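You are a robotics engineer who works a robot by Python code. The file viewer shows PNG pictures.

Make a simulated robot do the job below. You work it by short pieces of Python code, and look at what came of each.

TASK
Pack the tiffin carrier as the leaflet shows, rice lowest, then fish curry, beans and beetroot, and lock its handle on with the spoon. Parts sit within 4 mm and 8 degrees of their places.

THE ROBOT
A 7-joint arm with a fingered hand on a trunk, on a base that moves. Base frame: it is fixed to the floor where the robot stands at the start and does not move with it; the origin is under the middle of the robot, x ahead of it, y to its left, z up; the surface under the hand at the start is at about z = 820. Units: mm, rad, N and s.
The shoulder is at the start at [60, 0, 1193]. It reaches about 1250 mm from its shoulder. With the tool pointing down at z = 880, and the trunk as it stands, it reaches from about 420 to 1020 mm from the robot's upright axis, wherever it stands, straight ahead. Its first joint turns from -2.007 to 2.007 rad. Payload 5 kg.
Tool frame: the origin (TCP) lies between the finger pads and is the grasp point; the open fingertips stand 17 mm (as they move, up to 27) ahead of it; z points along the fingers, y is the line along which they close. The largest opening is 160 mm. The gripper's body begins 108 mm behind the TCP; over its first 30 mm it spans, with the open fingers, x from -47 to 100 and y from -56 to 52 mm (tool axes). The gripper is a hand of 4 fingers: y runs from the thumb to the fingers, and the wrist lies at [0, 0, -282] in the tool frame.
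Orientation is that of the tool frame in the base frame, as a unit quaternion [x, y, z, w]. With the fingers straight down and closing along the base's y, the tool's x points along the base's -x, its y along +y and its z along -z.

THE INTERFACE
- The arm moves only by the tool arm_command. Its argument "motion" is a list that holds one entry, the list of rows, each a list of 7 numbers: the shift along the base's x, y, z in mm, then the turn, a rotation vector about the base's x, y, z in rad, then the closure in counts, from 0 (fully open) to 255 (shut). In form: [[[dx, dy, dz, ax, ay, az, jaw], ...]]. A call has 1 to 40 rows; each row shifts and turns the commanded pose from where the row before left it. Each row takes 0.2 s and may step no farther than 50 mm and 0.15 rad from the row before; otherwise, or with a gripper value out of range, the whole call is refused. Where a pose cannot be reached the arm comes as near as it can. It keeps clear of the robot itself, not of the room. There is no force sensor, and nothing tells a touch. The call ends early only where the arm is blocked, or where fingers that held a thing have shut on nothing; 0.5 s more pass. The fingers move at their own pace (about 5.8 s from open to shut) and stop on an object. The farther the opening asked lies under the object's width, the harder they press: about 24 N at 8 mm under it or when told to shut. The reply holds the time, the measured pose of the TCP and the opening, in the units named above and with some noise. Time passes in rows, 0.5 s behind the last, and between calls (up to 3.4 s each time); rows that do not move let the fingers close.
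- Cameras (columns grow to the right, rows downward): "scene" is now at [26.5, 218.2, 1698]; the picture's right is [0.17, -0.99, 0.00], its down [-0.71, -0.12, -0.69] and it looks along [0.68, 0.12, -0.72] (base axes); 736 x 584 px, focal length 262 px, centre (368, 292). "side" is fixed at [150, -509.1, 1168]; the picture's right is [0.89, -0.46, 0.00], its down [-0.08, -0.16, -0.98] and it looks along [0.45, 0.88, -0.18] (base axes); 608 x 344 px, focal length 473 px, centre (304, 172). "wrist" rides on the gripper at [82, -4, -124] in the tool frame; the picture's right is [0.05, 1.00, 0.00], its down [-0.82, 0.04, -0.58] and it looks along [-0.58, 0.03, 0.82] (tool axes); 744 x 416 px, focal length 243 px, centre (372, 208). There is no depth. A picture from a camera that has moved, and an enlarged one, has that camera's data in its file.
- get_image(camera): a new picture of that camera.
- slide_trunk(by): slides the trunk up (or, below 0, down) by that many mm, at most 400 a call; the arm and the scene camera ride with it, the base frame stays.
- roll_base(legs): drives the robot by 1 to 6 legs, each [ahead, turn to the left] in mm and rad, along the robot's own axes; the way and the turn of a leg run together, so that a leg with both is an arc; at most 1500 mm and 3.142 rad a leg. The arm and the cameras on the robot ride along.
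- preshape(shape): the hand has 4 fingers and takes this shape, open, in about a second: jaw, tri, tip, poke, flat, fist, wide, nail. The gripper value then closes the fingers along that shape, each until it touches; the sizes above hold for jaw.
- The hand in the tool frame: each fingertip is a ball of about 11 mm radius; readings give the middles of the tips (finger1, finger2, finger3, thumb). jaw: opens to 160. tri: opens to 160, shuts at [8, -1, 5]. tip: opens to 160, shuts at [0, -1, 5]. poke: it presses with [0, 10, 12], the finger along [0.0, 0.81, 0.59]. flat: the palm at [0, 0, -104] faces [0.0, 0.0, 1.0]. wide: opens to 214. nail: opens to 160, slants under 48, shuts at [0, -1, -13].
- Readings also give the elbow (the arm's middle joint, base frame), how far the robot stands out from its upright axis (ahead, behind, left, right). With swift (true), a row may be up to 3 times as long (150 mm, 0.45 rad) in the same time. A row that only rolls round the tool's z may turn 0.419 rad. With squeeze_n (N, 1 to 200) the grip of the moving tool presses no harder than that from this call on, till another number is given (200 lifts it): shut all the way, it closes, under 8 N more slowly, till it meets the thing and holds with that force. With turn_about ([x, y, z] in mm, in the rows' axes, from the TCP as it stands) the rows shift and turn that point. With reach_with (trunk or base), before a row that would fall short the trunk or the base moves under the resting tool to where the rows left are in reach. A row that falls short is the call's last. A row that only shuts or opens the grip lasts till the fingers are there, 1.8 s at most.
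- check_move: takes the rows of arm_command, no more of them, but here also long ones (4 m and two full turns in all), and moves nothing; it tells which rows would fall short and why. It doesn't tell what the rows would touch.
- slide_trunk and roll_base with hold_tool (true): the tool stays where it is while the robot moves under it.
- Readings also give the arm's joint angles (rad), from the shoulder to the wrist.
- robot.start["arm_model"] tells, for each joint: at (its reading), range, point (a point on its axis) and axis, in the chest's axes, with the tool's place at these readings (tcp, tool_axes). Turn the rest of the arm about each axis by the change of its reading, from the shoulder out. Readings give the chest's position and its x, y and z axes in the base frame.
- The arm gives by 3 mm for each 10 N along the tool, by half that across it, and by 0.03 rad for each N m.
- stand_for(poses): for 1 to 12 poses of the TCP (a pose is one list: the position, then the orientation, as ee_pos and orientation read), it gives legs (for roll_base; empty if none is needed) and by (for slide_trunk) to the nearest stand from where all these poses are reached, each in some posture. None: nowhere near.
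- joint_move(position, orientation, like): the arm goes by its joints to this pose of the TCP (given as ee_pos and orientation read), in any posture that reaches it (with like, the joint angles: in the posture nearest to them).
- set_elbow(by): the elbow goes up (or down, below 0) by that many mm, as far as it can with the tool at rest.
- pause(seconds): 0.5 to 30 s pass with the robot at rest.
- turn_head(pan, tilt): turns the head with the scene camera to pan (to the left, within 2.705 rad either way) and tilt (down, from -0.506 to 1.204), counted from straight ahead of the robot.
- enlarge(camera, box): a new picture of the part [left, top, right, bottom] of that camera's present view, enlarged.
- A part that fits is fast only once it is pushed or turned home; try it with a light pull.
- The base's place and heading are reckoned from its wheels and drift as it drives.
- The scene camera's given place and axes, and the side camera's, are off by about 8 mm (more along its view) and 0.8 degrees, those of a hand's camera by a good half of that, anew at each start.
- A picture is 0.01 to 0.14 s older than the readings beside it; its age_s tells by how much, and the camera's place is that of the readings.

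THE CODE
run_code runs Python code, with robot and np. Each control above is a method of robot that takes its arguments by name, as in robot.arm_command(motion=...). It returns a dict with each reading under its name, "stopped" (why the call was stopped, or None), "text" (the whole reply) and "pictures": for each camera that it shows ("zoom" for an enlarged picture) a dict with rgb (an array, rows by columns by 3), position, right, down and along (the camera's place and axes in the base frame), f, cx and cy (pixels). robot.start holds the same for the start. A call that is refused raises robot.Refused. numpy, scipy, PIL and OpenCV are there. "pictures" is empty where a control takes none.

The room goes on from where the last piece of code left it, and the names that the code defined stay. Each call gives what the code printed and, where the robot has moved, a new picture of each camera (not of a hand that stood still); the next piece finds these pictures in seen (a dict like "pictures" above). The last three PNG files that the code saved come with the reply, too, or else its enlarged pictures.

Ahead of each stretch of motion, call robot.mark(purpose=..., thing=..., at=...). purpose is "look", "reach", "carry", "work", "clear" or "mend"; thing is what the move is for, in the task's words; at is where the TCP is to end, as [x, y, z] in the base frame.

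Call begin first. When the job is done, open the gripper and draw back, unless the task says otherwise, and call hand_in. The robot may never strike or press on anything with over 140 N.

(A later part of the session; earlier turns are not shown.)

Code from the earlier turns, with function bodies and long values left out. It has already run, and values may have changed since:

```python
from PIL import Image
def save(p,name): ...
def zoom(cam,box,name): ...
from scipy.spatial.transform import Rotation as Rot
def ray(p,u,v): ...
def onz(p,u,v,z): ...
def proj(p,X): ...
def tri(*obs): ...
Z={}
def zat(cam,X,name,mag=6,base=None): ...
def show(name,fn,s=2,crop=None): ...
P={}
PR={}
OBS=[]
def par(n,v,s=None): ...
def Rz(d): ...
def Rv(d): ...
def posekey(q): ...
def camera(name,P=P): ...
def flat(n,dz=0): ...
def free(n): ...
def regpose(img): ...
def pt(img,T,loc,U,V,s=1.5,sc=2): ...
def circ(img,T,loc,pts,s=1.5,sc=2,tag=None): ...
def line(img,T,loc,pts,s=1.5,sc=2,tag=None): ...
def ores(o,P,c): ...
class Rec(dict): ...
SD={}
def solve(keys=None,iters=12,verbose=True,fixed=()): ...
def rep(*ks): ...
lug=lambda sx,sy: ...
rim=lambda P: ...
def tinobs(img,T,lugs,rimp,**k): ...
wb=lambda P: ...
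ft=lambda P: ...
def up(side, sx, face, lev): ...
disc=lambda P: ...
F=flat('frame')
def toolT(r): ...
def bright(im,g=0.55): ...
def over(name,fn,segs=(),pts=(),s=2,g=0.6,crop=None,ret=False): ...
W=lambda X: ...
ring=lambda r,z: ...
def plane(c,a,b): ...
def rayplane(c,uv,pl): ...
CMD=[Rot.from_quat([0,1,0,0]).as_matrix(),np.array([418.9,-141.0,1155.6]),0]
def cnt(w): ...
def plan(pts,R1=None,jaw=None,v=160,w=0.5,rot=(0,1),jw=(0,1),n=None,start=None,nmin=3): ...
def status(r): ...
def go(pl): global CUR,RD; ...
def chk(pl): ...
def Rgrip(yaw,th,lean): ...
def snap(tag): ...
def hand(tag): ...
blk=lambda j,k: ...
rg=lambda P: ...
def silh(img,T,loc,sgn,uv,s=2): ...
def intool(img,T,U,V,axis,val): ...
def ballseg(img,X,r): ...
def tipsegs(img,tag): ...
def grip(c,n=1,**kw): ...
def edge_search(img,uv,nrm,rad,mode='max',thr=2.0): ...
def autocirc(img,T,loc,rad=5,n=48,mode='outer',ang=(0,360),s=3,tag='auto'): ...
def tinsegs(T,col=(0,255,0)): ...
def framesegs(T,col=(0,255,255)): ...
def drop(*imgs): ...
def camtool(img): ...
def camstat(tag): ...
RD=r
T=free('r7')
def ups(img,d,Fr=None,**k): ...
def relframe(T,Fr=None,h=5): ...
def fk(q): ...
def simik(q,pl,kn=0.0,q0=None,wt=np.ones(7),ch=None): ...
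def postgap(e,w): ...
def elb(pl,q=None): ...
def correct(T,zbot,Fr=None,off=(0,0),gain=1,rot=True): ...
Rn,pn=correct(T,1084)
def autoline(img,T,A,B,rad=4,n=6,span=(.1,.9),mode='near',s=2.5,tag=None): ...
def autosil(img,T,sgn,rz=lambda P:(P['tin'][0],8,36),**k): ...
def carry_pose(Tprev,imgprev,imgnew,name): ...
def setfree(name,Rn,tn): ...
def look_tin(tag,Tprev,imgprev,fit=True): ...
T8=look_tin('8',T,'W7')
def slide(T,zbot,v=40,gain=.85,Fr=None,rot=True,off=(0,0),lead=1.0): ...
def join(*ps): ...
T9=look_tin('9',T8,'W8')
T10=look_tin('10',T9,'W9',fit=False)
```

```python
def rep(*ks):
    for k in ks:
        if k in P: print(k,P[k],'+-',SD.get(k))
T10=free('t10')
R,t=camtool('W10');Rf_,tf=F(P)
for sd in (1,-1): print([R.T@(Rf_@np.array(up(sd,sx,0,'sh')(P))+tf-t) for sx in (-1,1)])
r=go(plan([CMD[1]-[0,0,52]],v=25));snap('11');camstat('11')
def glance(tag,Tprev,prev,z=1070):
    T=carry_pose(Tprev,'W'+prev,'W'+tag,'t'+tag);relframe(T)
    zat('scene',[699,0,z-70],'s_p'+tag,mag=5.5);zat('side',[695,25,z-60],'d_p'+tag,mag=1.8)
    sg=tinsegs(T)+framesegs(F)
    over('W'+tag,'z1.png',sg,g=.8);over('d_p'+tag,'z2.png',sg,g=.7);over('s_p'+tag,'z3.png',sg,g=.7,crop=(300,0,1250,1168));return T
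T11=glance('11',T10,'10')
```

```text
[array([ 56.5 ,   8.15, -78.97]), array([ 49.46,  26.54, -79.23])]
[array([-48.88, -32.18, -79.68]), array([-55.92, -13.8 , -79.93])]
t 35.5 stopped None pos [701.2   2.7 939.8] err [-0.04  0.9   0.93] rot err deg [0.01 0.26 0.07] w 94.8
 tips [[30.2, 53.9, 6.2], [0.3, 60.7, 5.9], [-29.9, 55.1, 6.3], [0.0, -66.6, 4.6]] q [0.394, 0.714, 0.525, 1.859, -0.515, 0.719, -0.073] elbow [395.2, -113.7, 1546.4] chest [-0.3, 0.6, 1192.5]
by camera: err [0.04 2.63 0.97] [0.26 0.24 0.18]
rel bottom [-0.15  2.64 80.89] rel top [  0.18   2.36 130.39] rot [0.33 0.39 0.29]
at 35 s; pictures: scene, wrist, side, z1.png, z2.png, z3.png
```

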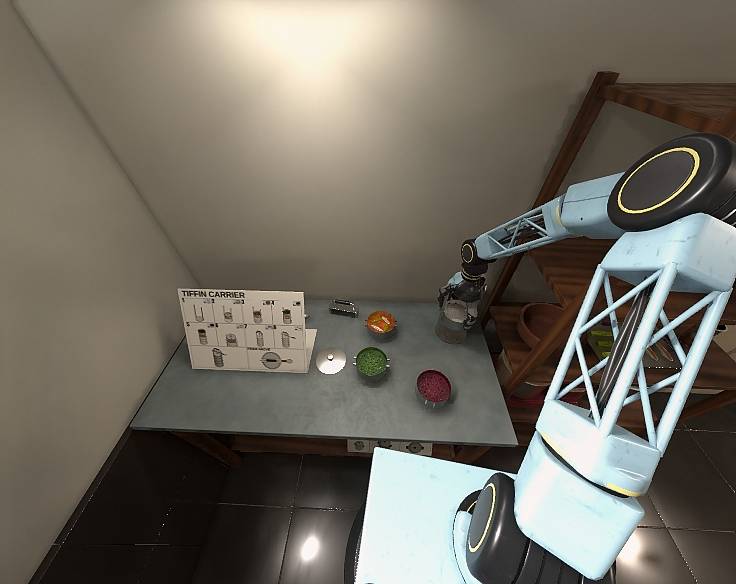

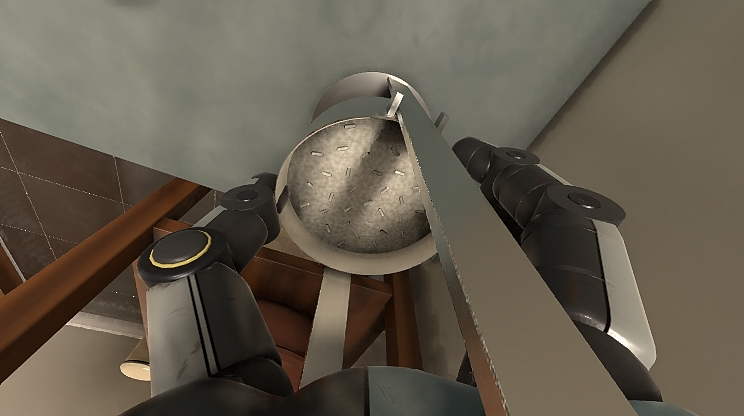

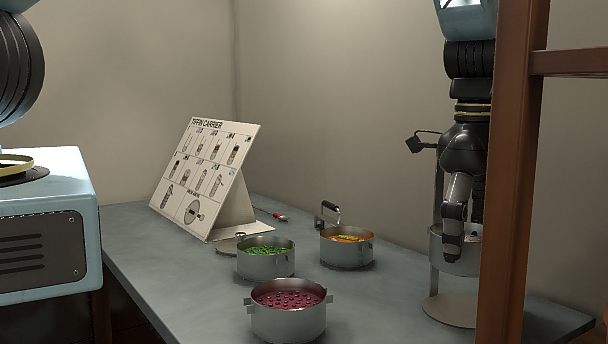

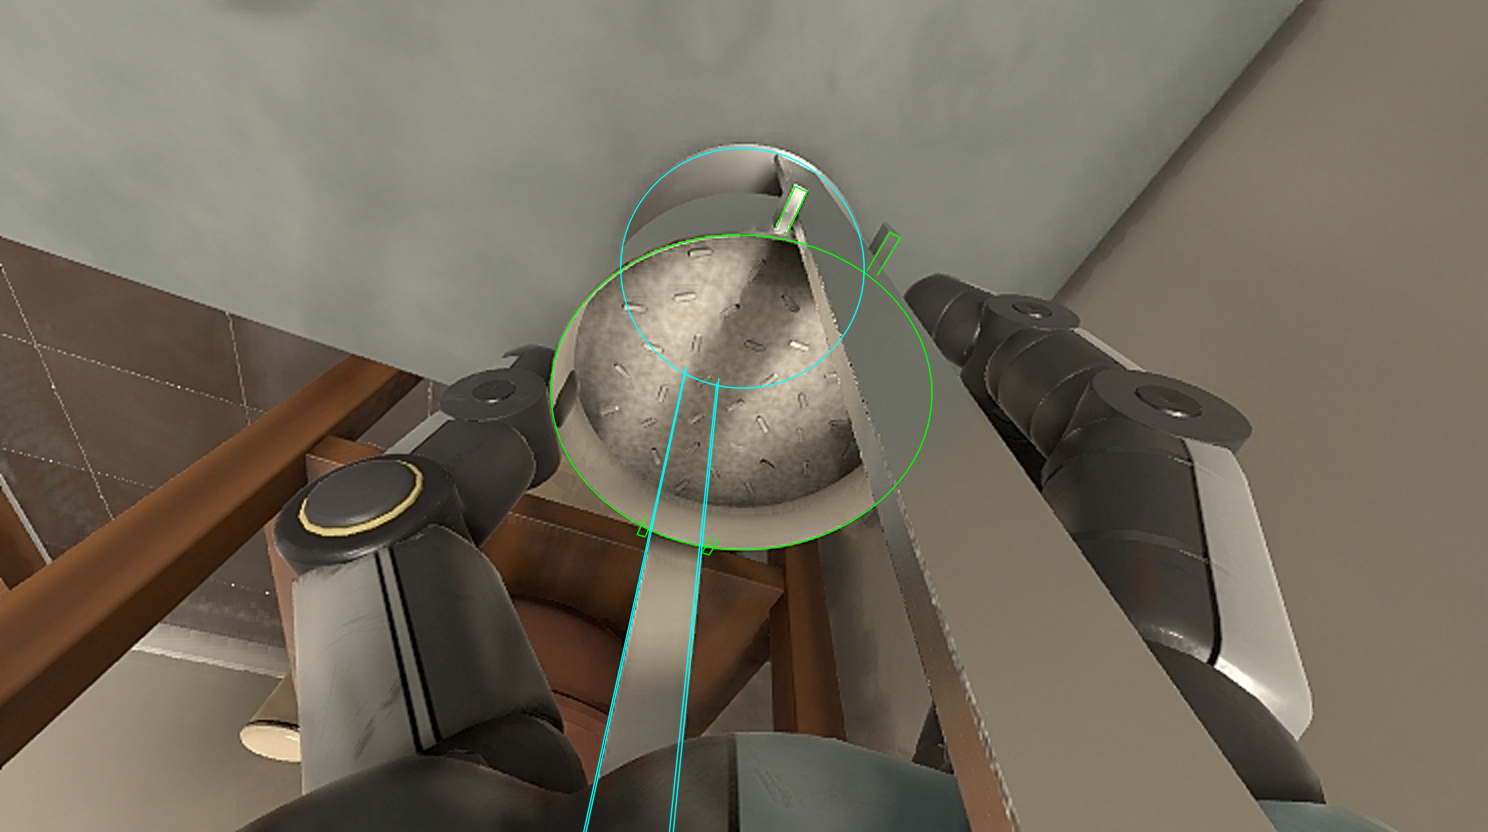

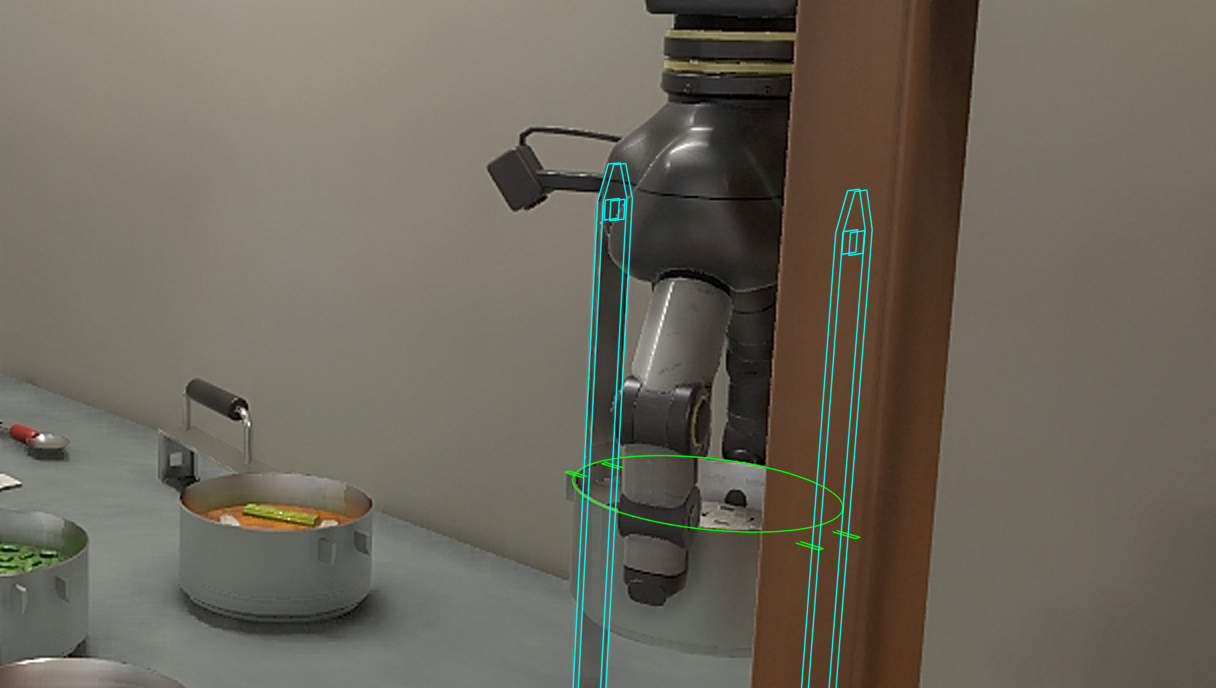

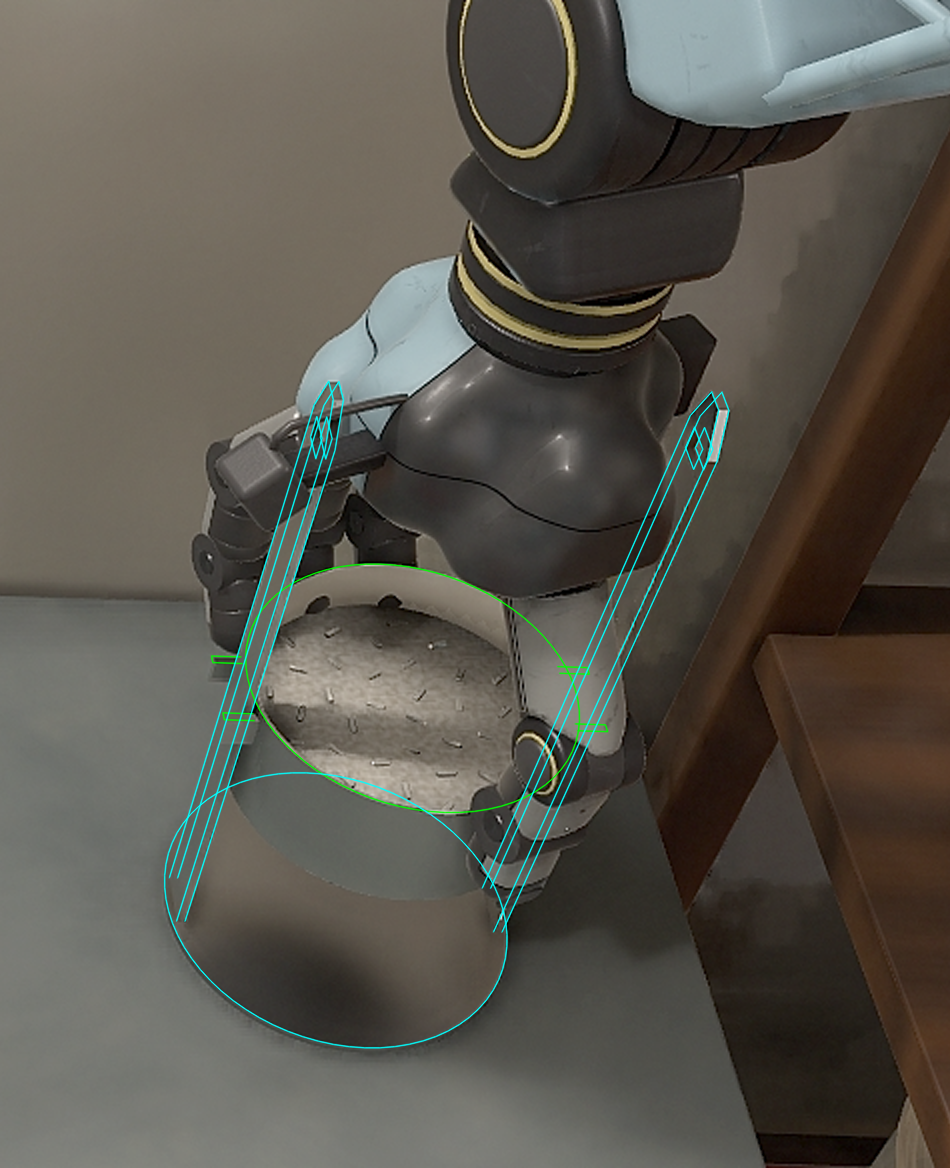

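```python
r=go(plan([CMD[1]+[0,-0.7,-73.6]],v=35));snap('12');camstat('12')
T12=glance('12',T11,'11',z=1000)
zat('side',[695,20,850],'d_b12',mag=5);over('d_b12','z2.png',tinsegs(T12),g=.7)
```

```text
t 38.1 stopped None pos [702.   -0.2 867.9] err [ 0.76 -1.3   2.63] rot err deg [0.14 0.04 0.17] w 94.3
 tips [[30.2, 53.9, 6.2], [0.3, 60.7, 5.9], [-29.9, 53.8, 7.0], [0.0, -66.6, 4.6]] q [0.342, 0.813, 0.447, 1.857, -0.571, 0.609, -0.033] elbow [433.7, -112.7, 1506.7] chest [-0.4, 0.6, 1192.5]
by camera: err [ 0.61 -1.73  2.6 ] [0.17 0.07 0.09]
rel bottom [-0.18 -2.5   8.91] rel top [-0.18 -2.5  58.41] rot [0.   0.   0.21]
at 38 s; pictures: scene, wrist, side, z1.png, z3.png, z2.png
```

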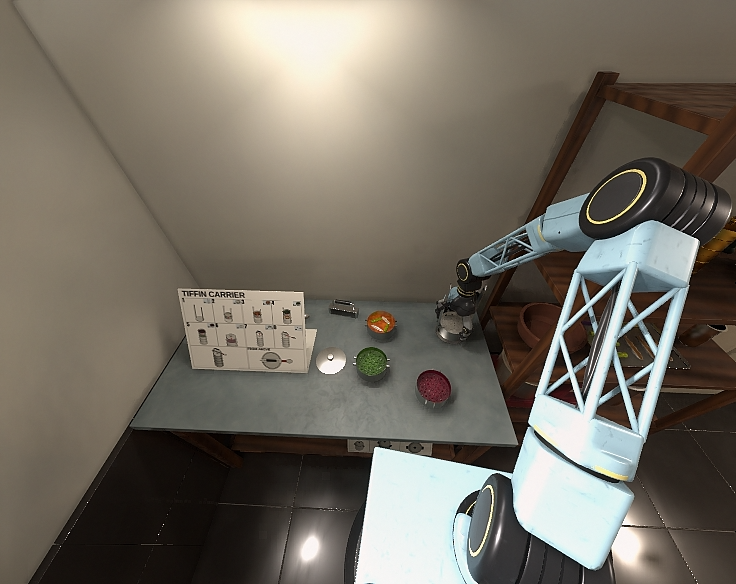

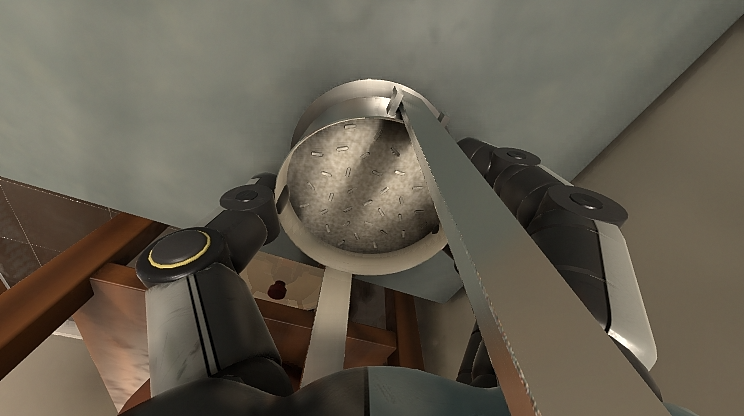

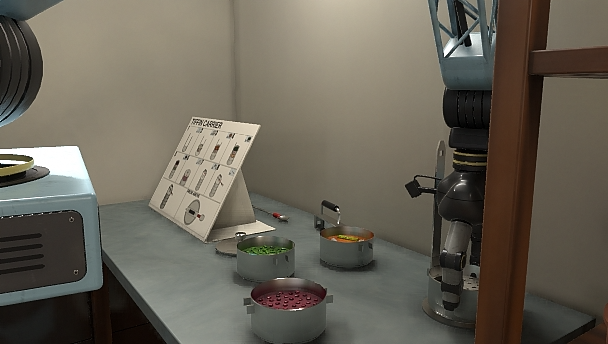

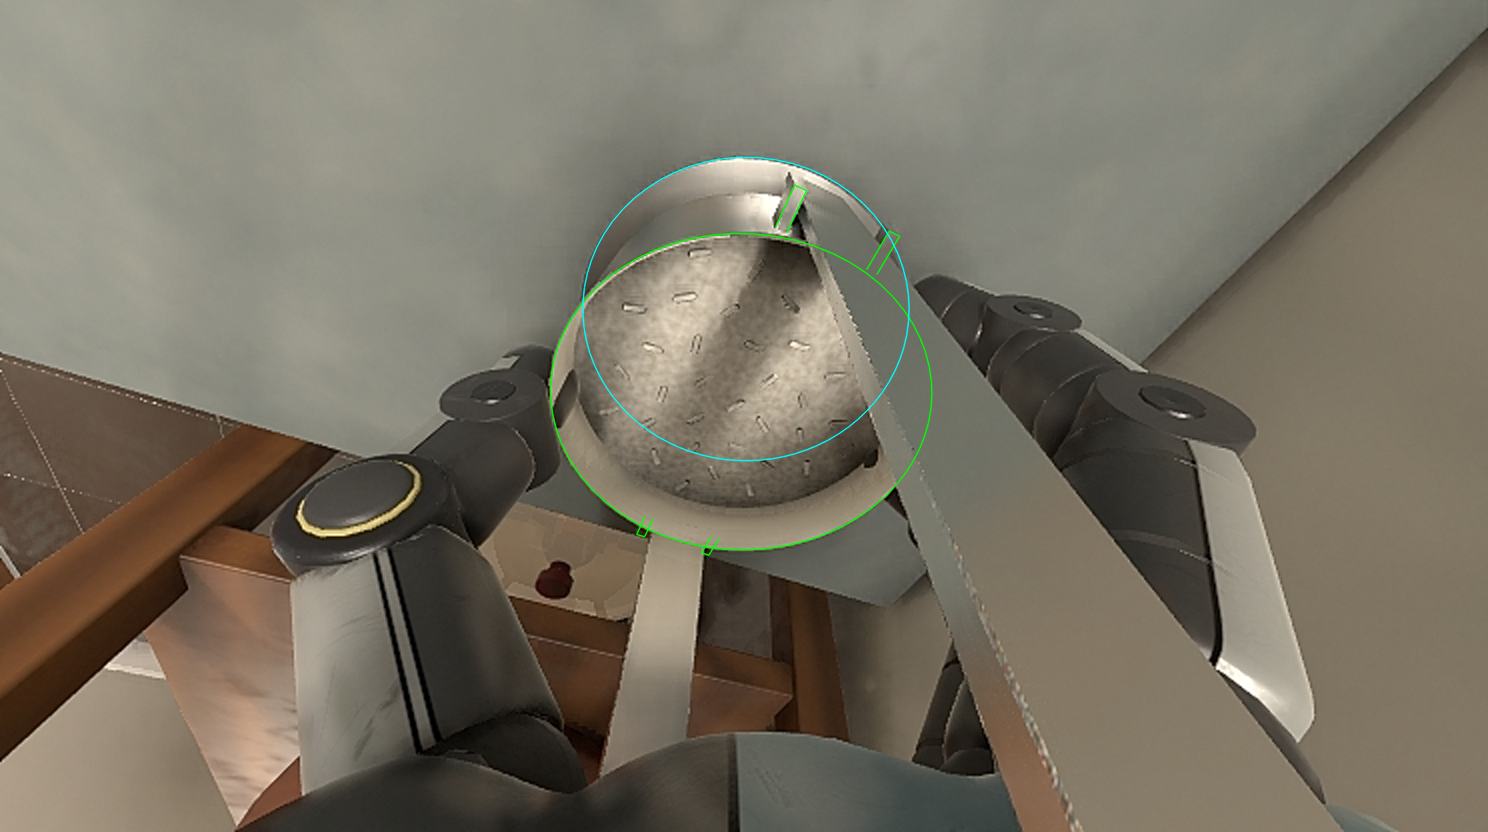

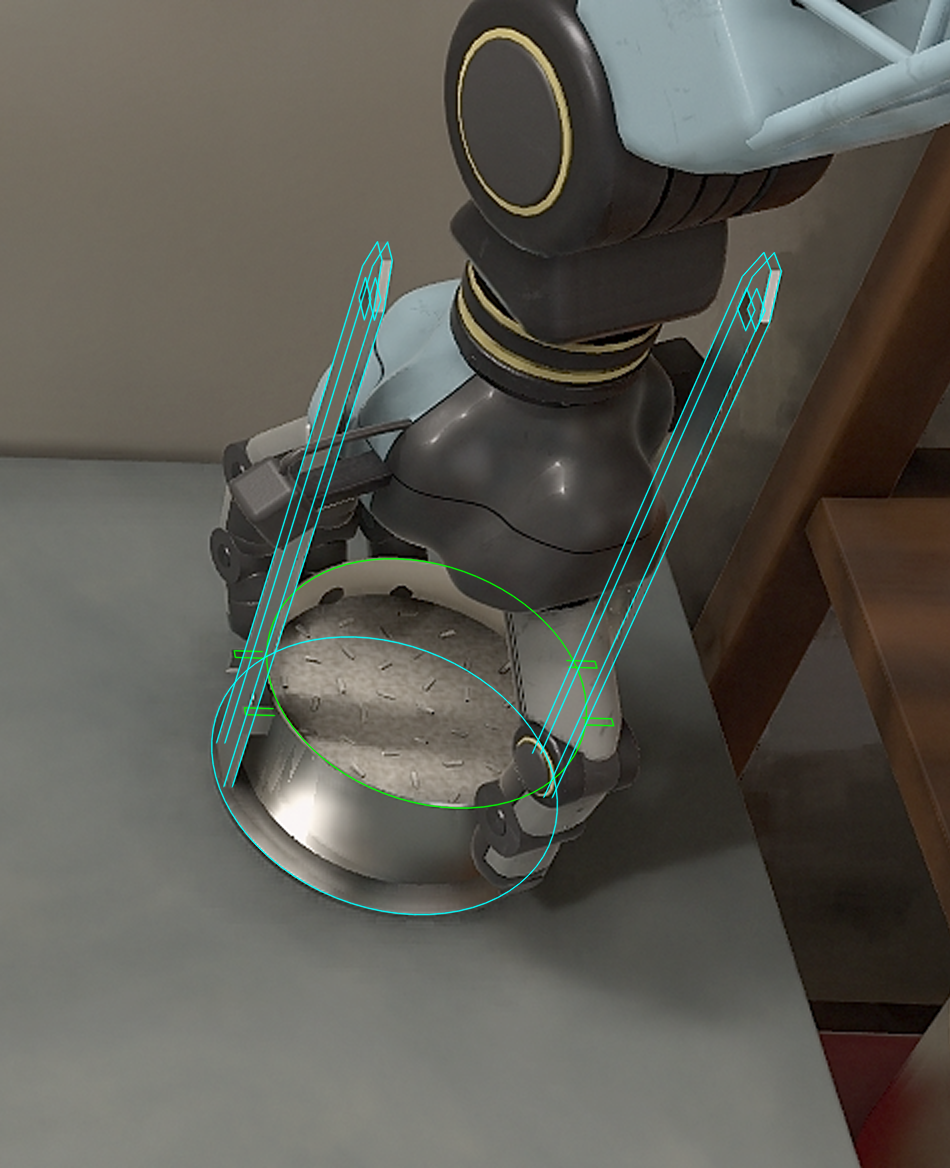

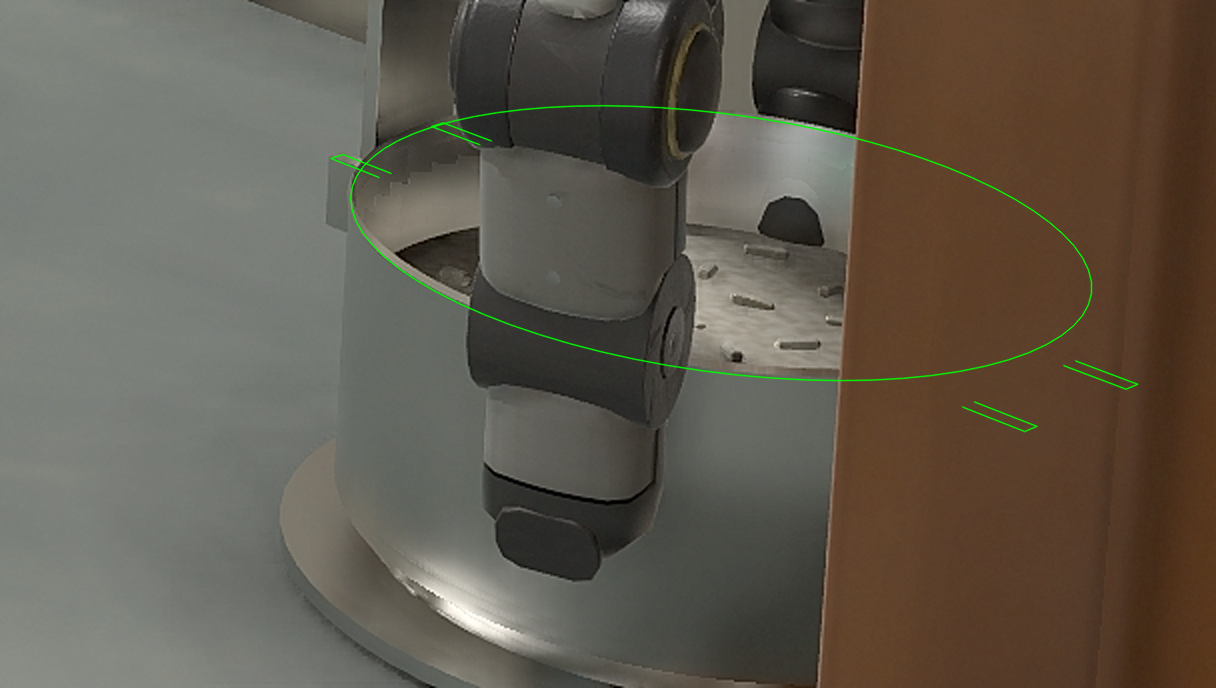

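```python
r=go(plan([CMD[1]+[0,0.7,-1.8]],n=2));snap('13');camstat('13')
zat('side',[695,20,850],'d_b13',mag=5)
robot.mark(purpose='clear',thing='rice tin',at=[701,1,1140])
r=grip(cnt(135));snap('14')
zat('side',[695,20,850],'d_b14',mag=5)
T14=lambda P:(F(P)[0],F(P)[1]+[0,0,P['fr'][5]])
Image.fromarray(np.hstack([over(k,None,tinsegs(T14)+framesegs(F),g=.7,ret=True,crop=(260,0,880,688)) for k in ('d_b13','d_b14')])).save('z1.png')
zat('scene',[699,0,930],'s_p14',mag=5.5);over('s_p14','z2.png',tinsegs(T14)+framesegs(F),g=.7,crop=(300,0,1250,1168))
```

```text
t 38.8 stopped None pos [701.5   0.  867.4] err [ 0.26 -1.8   3.93] rot err deg [ 0.18 -0.11  0.17] w 94.5
 tips [[30.2, 53.9, 6.2], [0.3, 60.7, 5.9], [-29.9, 53.8, 7.0], [0.0, -66.6, 4.6]] q [0.34, 0.812, 0.445, 1.859, -0.572, 0.604, -0.031] elbow [433.7, -112.7, 1506.7] chest [-0.4, 0.7, 1192.5]
by camera: err [ 0.3  -1.18  3.98] [0.22 0.02 0.15]
t 40.6 stopped None pos [701.   -0.6 865.1] err [-0.24 -2.4   1.63] rot err deg [0.1  0.2  0.17] w 135.2
 tips [[30.1, 77.9, 6.0], [-0.4, 77.6, 6.2], [-30.4, 77.5, 6.3], [0.3, -81.0, 4.2]] q [0.339, 0.817, 0.443, 1.855, -0.571, 0.609, -0.033] elbow [435.9, -111.5, 1503.9] chest [-0.4, 0.7, 1192.5]
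at 41 s; pictures: scene, wrist, side, z1.png, z2.png
```

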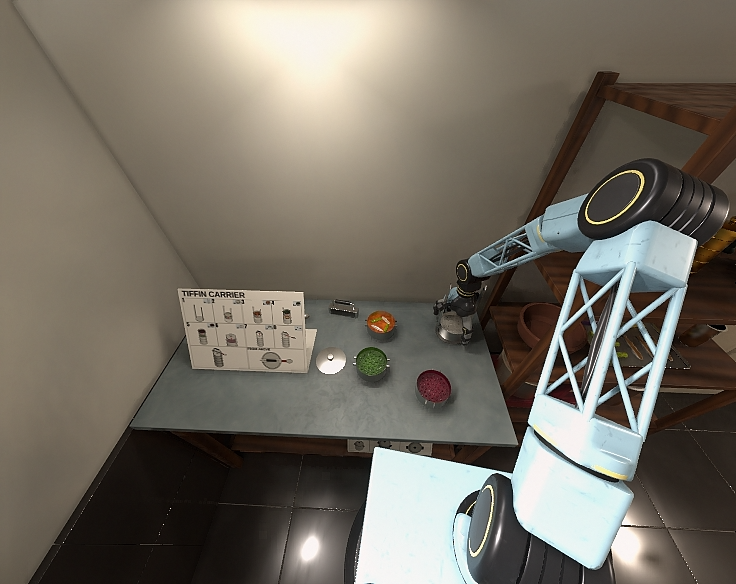

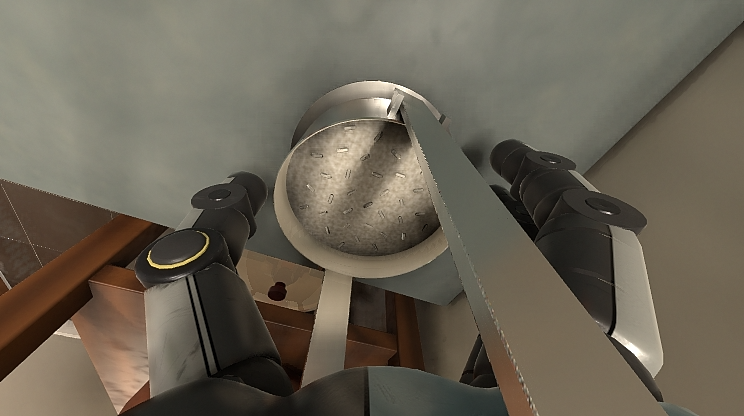

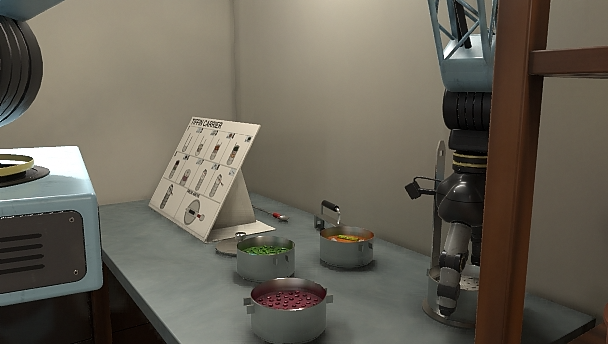

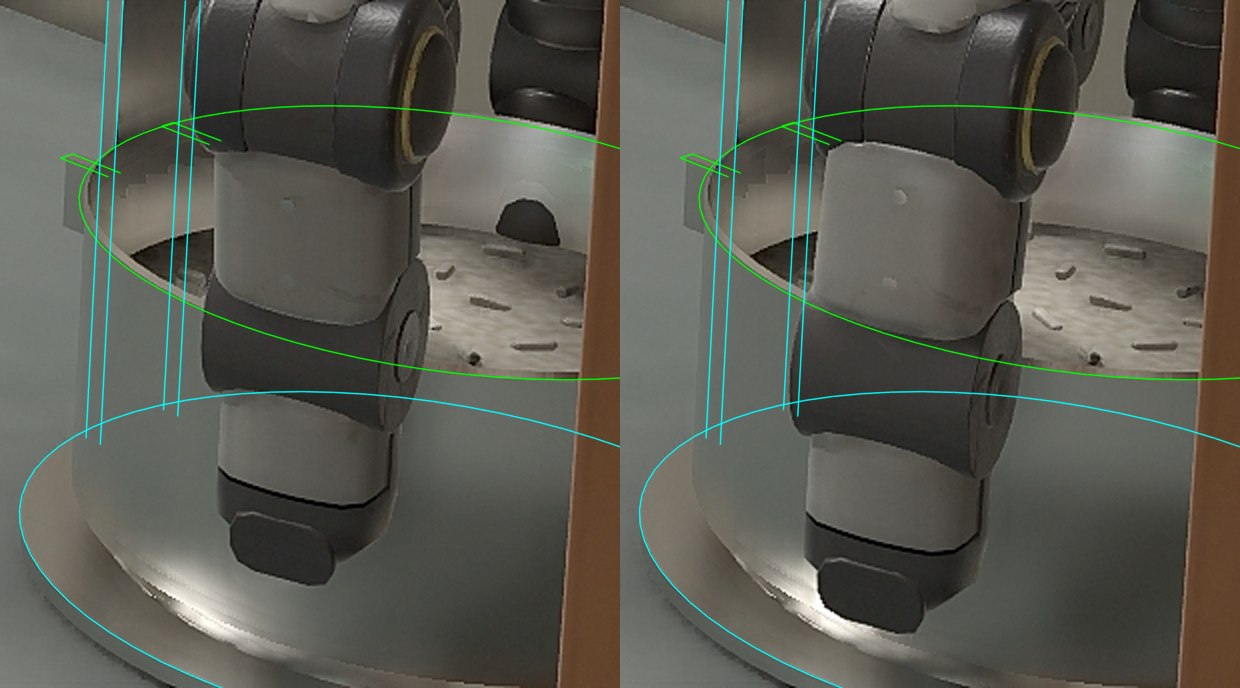

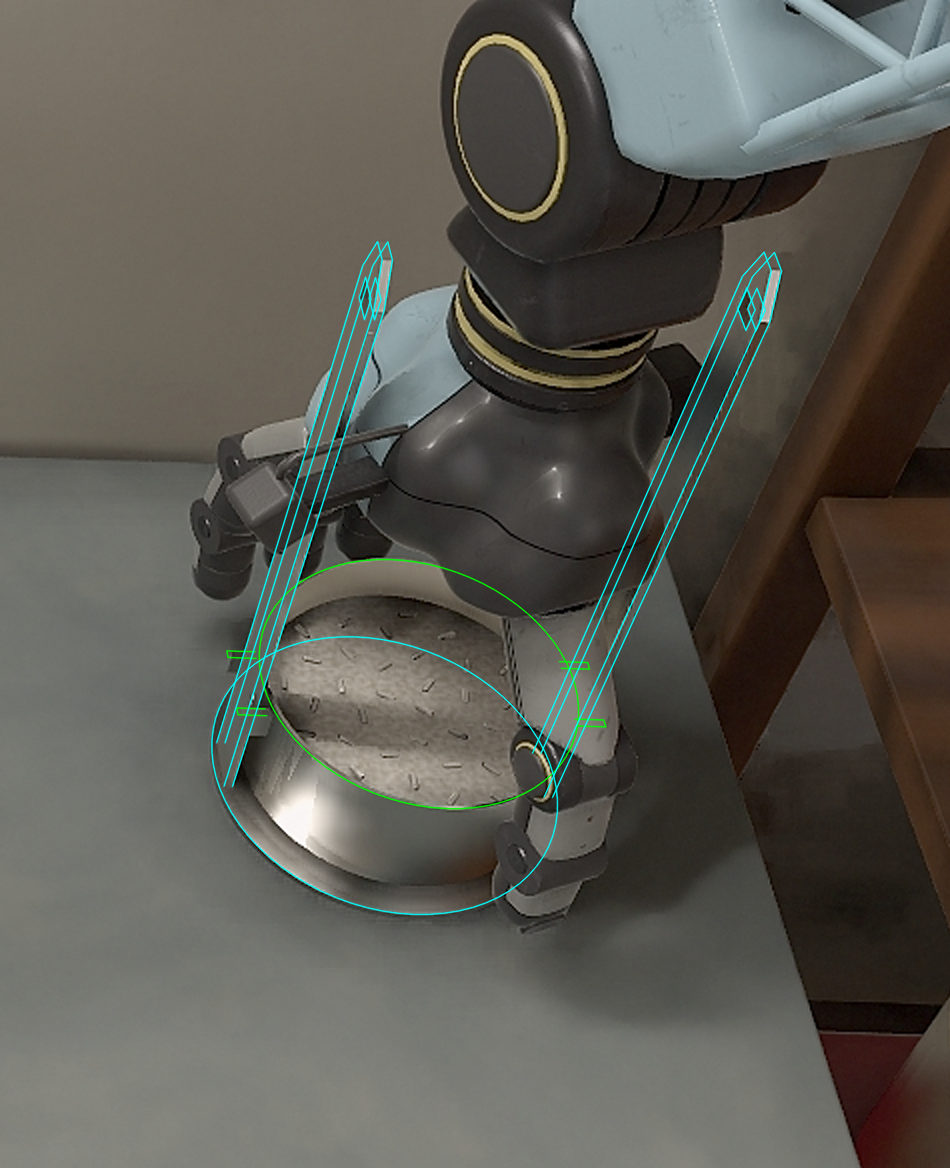

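```python
g=np.r_[P['fish'][:2],864];Rg=Rgrip(P['fish'][2],22,0);p0=CMD[1].copy()
pl=plan([[*p0[:2],1050],[*p0[:2],1165],[g[0],g[1],1150],[g[0],g[1],915]],Rg,v=105,rot=(.4,.8))
elb(pl);print(pl['pos'][::3])
robot.mark(purpose='reach',thing='fish curry tin',at=g.round().tolist())
r=go(pl);snap('15');camstat('15')
def checktin(name,tag,fit=True):
    T=flat(name);X=np.r_[P[name][:2],872];w='w_%s%s'%(name,tag)
    zat('wrist',X+CMD[0]@[8,0,0],w,mag=1.8);zat('side',X,'d'+w[1:],mag=4);
    over(w,'z1.png',tinsegs(T),g=.8);over('d'+w[1:],'z2.png',tinsegs(T),g=.8,s=1)
checktin('fish','15')
```

```text
n 35 end q [-0.05  0.78  0.53  1.81 -0.57  0.71  0.38] elbow [ 435.01   40.13 1522.08] least shelf gap (axis) 106
[[ 701.24    1.8   863.47]
 [ 701.24    1.8   883.36]
 [ 701.24    1.8   937.42]
 [ 701.24    1.8  1010.34]
 [ 701.24    1.8  1085.93]
 [ 696.63   32.67 1147.22]
 [ 685.65  106.22 1158.34]
 [ 674.6   180.15 1150.03]
 [ 665.9   238.41 1104.67]
 [ 661.49  267.98 1035.72]
 [ 659.9   278.59  967.87]
 [ 659.61  280.52  923.96]]
t 47.9 stopped None pos [660.  278.8 915.3] err [ 0.39 -1.77  0.3 ] rot err deg [-0.16 -0.04  0.1 ] w 135.3
 tips [[30.1, 77.9, 6.0], [-0.4, 77.6, 6.2], [-30.4, 77.5, 6.3], [0.3, -81.0, 4.2]] q [-0.047, 0.777, 0.524, 1.81, -0.569, 0.712, 0.379] elbow [435.9, 39.3, 1526.2] chest [-0.4, 0.8, 1193.2]
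by camera: err [ 0.03 -0.88  1.69] [-0.07  0.   -0.08]
at 48 s; pictures: scene, wrist, side, z1.png, z2.png
```

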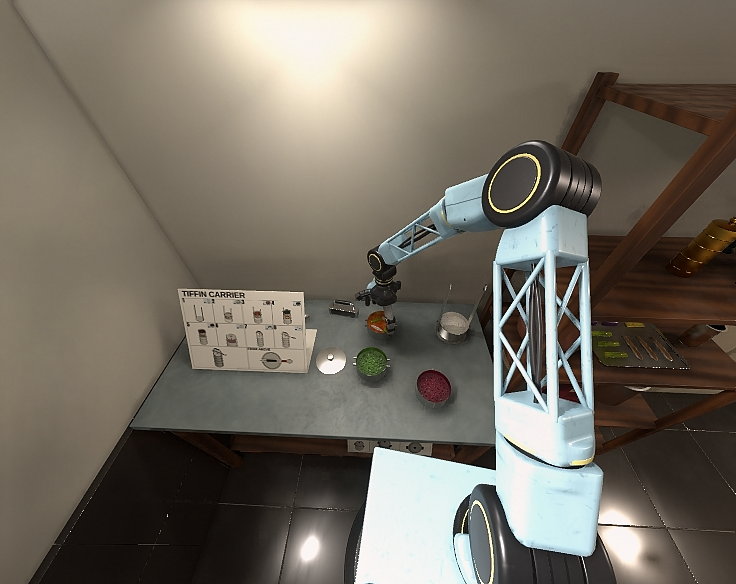

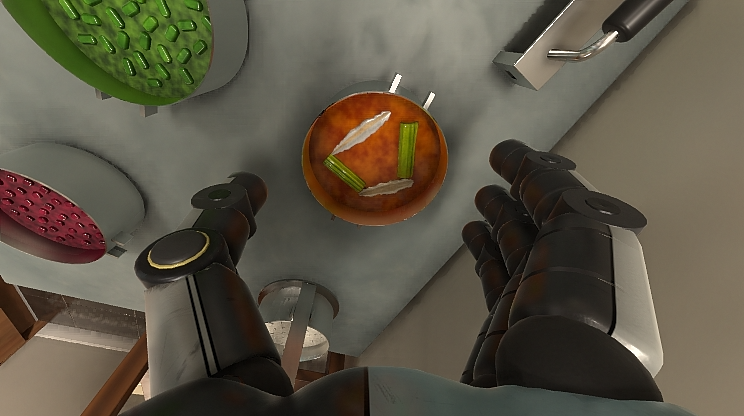

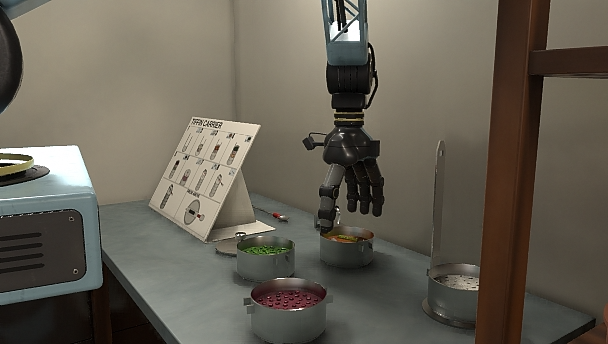

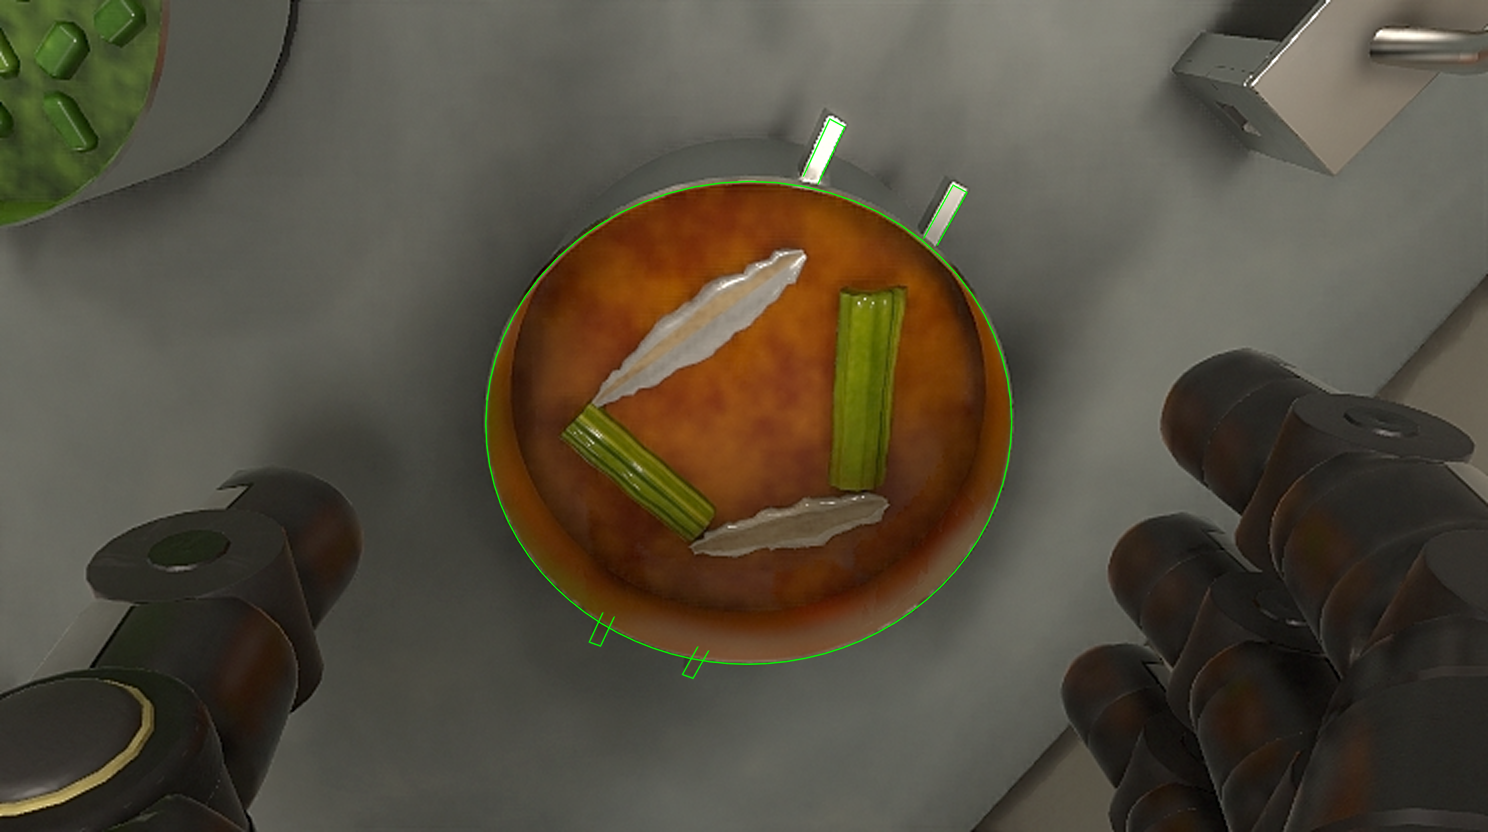

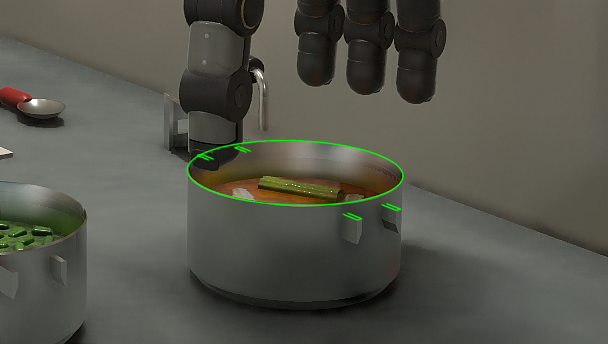

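```python
print('handle corner',onz(camera('w_fish15'),586,35,820))
zat('wrist',[765,390,855],'w_handle15',mag=3.5);zat('wrist',[700,30,850],'w_frame15',mag=4);zat('scene',[700,0,960],'s_frame15',mag=7);zat('side',[695,20,850],'d_b15',mag=5)
r=go(plan([g+[0,.5,-.5]],v=55));snap('16');camstat('16')
def centred(name,tag):
    X=np.r_[P[name][:2],872];w='w_%s%s'%(name,tag);zat('wrist',X+CMD[0]@[15,0,0],w,mag=1.6)
    k='t'+tag;par(k,[*P[name][:2],820,0,0,P[name][2]],[5,5,1,.2,.2,.3]);T=free(k)
    for rad in (12,5,3): autocirc(w,T,rim,rad,n=36);solve([k],verbose=False)
    e=ores(OBS[-1],P,camera(w));R,t=camtool(w);d=R.T@(T(P)[1]-t);print('in tool',d,'n',len(e),'med',np.median(abs(e)))
    over(w,'z1.png',tinsegs(T),g=.8)
    return np.linalg.norm(d[:2])<3.2 and np.median(abs(e))<.9 and len(e)>28
if centred('fish','16'):
    r=grip(cnt(92));snap('17');print(centred('fish','17'))
```

```text
handle corner [701.77 387.32 820.  ]
t 49.5 stopped None pos [659.3 282.6 865.2] err [-0.31  1.53  1.7 ] rot err deg [-0.16 -0.04  0.1 ] w 135.3
 tips [[30.1, 77.9, 6.0], [-0.4, 77.6, 6.2], [-30.4, 77.5, 6.3], [0.3, -81.0, 4.2]] q [-0.08, 0.852, 0.485, 1.803, -0.627, 0.646, 0.426] elbow [459.4, 51.8, 1494.1] chest [-0.3, 0.9, 1193.1]
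by camera: err [0.18 0.12 1.3 ] [-0.05  0.07 -0.  ]
in tool [-0.68 -0.53 44.73] n 35 med 0.2647166455785307
t 51.2 stopped None pos [659.7 282.9 865.4] err [0.09 1.83 1.9 ] rot err deg [-0.2   0.12  0.1 ] w 94.0
 tips [[30.0, 53.2, 6.3], [0.0, 61.3, 6.3], [-30.5, 54.6, 6.7], [0.1, -64.9, 4.2]] q [-0.079, 0.852, 0.487, 1.801, -0.625, 0.649, 0.424] elbow [458.6, 52.0, 1491.8] chest [-0.3, 0.9, 1193.1]
in tool [-0.98 -1.78 45.1 ] n 35 med 0.39994151241335885
True
at 51 s; pictures: scene, wrist, side, z1.png
```

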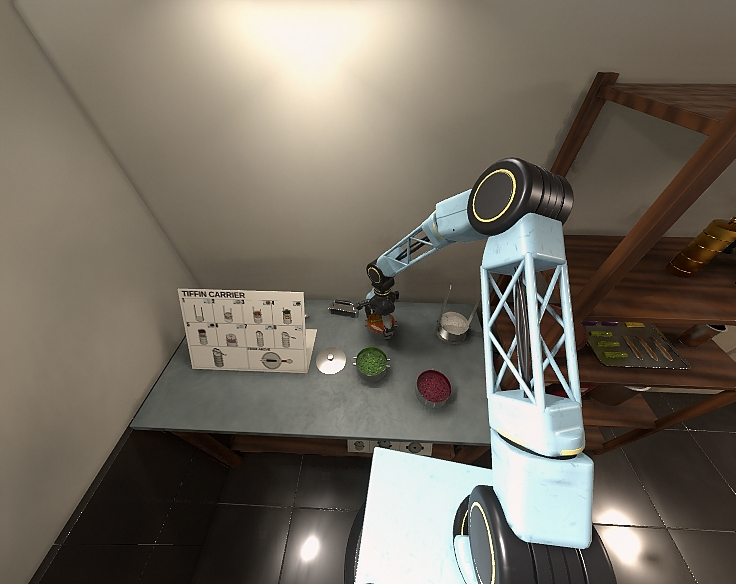

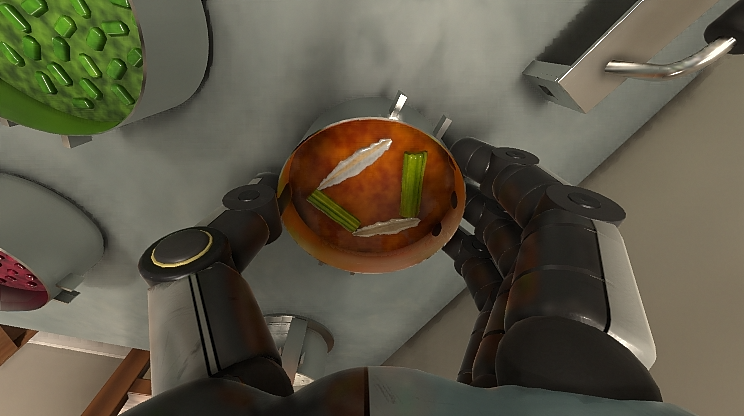

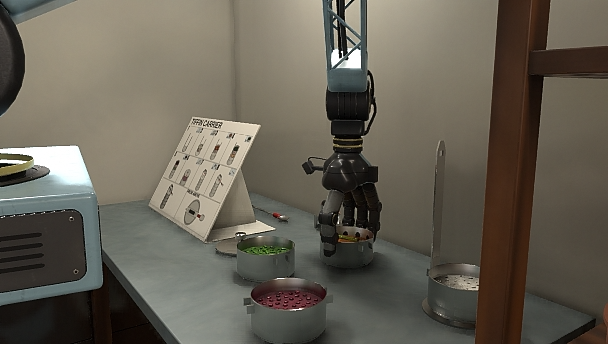

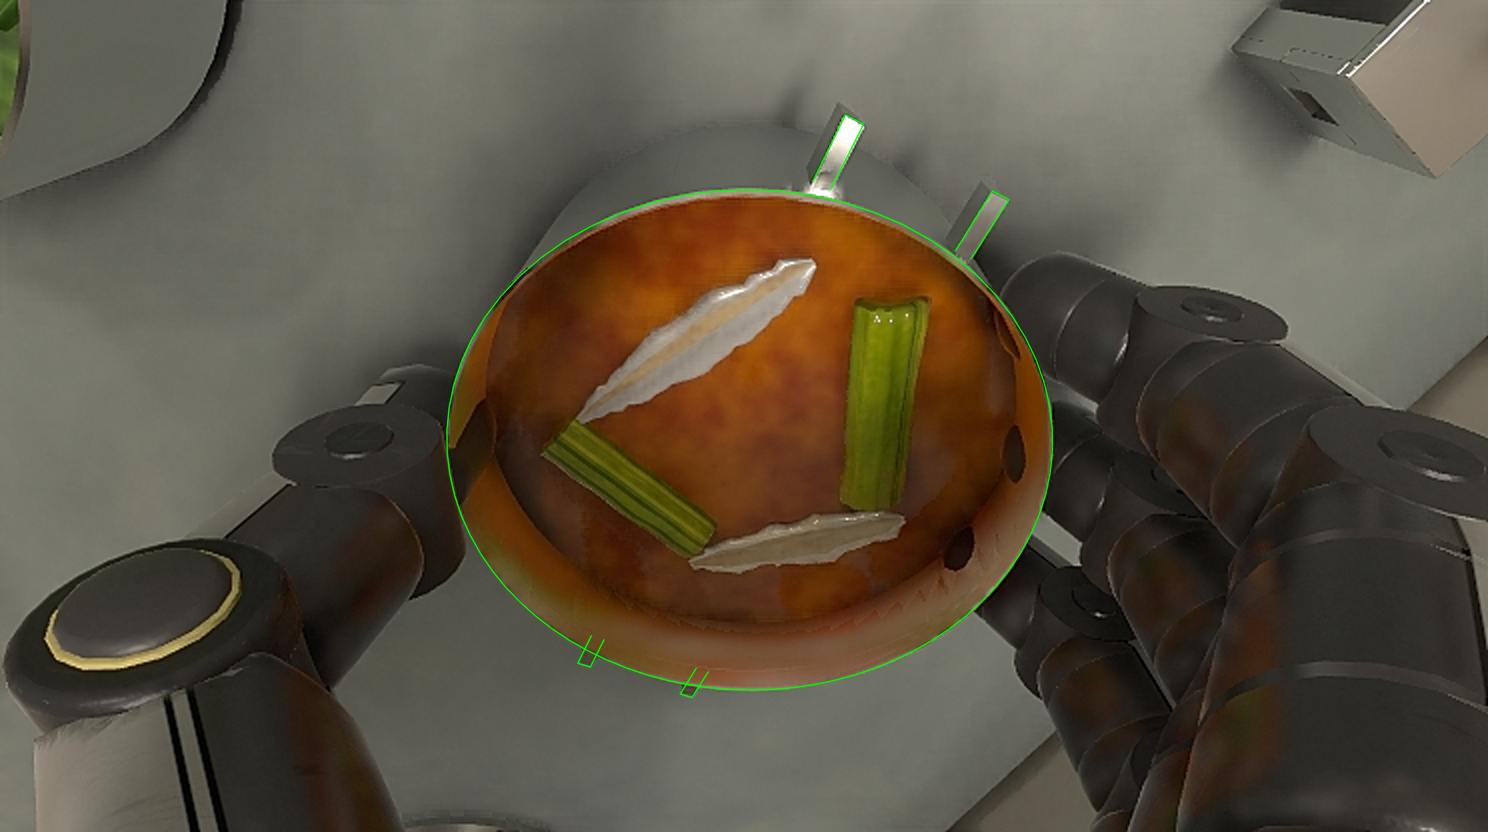

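```python
def carryplan(T,tag,zb=1093,mid=None,v=110,rot=(.2,.8)):
    R,t=camtool('W'+tag);Rt,tt=T(P);Rin=R.T@Rt;tin_=R.T@(tt-t);Rf_,tf=F(P)
    Rn=Rf_@Rin.T;pn=np.r_[tf[:2],zb]-Rn@tin_-[.3,0,1];p0=CMD[1]
    return plan([[*p0[:2],1020],mid if mid is not None else [*(p0[:2]*.85+pn[:2]*.15),1175],pn+[0,0,45],pn],Rn,v=v,rot=rot)
T17=free('t17');pl=carryplan(T17,'17');elb(pl);print(pl['pos'][::2])
robot.mark(purpose='carry',thing='fish curry tin',at=[701,1,917])
r=go(pl);snap('18');camstat('18')
T18=look_tin('18',T17,'W17')
```

```text
n 25 end q [ 0.51  0.47  0.67  1.76 -0.34  1.03 -0.23] elbow [ 298.51 -101.24 1621.65] least shelf gap (axis) 142
[[ 659.61  281.07  863.5 ]
 [ 659.61  281.04  876.74]
 [ 659.69  280.5   913.2 ]
 [ 659.99  278.48  963.8 ]
 [ 660.63  274.16 1017.3 ]
 [ 661.78  266.36 1070.38]
 [ 664.13  250.43 1121.32]
 [ 669.75  212.44 1157.84]
 [ 677.17  162.21 1174.52]
 [ 684.99  109.33 1178.78]
 [ 692.75   56.83 1175.85]
 [ 698.92   15.05 1161.62]
 [ 700.83    2.15 1140.45]]
t 56.7 stopped None pos [ 701.2    2.  1136.2] err [ 0.35  0.02 -0.89] rot err deg [-0.06 -0.13  0.08] w 94.3
 tips [[30.0, 53.2, 6.3], [0.0, 61.3, 6.3], [-30.1, 55.6, 6.8], [0.1, -67.7, 3.7]] q [0.501, 0.471, 0.661, 1.758, -0.335, 1.026, -0.229] elbow [295.5, -99.2, 1622.1] chest [-0.1, 0.7, 1192.5]
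by camera: err [ 1.09 -0.87 -0.03] [ 0.06 -0.11 -0.07]
{'w_t18': (0.77, 1.9), 's_t18': (0.61, 1.6), 'd_t18': (0.32, 0.7), 'w_tb18': (0.7, 2.6)}
t18 [ 701.12   -0.71 1091.13    0.1    -0.75    7.19] +- [0.21 0.21 0.25 0.21 0.24 0.17]
n_wrist_657.7_70.4_1260.8 [ 0.31  0.63 -0.13  0.04 -0.03  0.02] +- [0.25 0.22 0.33 0.06 0.07 0.08]
n_scene_27.1_218.3_1697.7 [ 0.04 -0.07  0.05  0.01 -0.02 -0.03] +- [0.48 0.47 0.48 0.06 0.04 0.06]
rel bottom [  0.92  -1.02 276.22] rel top [  0.27  -1.03 325.72] rot [ 0.01 -0.75 -0.27]
at 57 s; pictures: scene, wrist, side, z1.png, z2.png, z3.png
```

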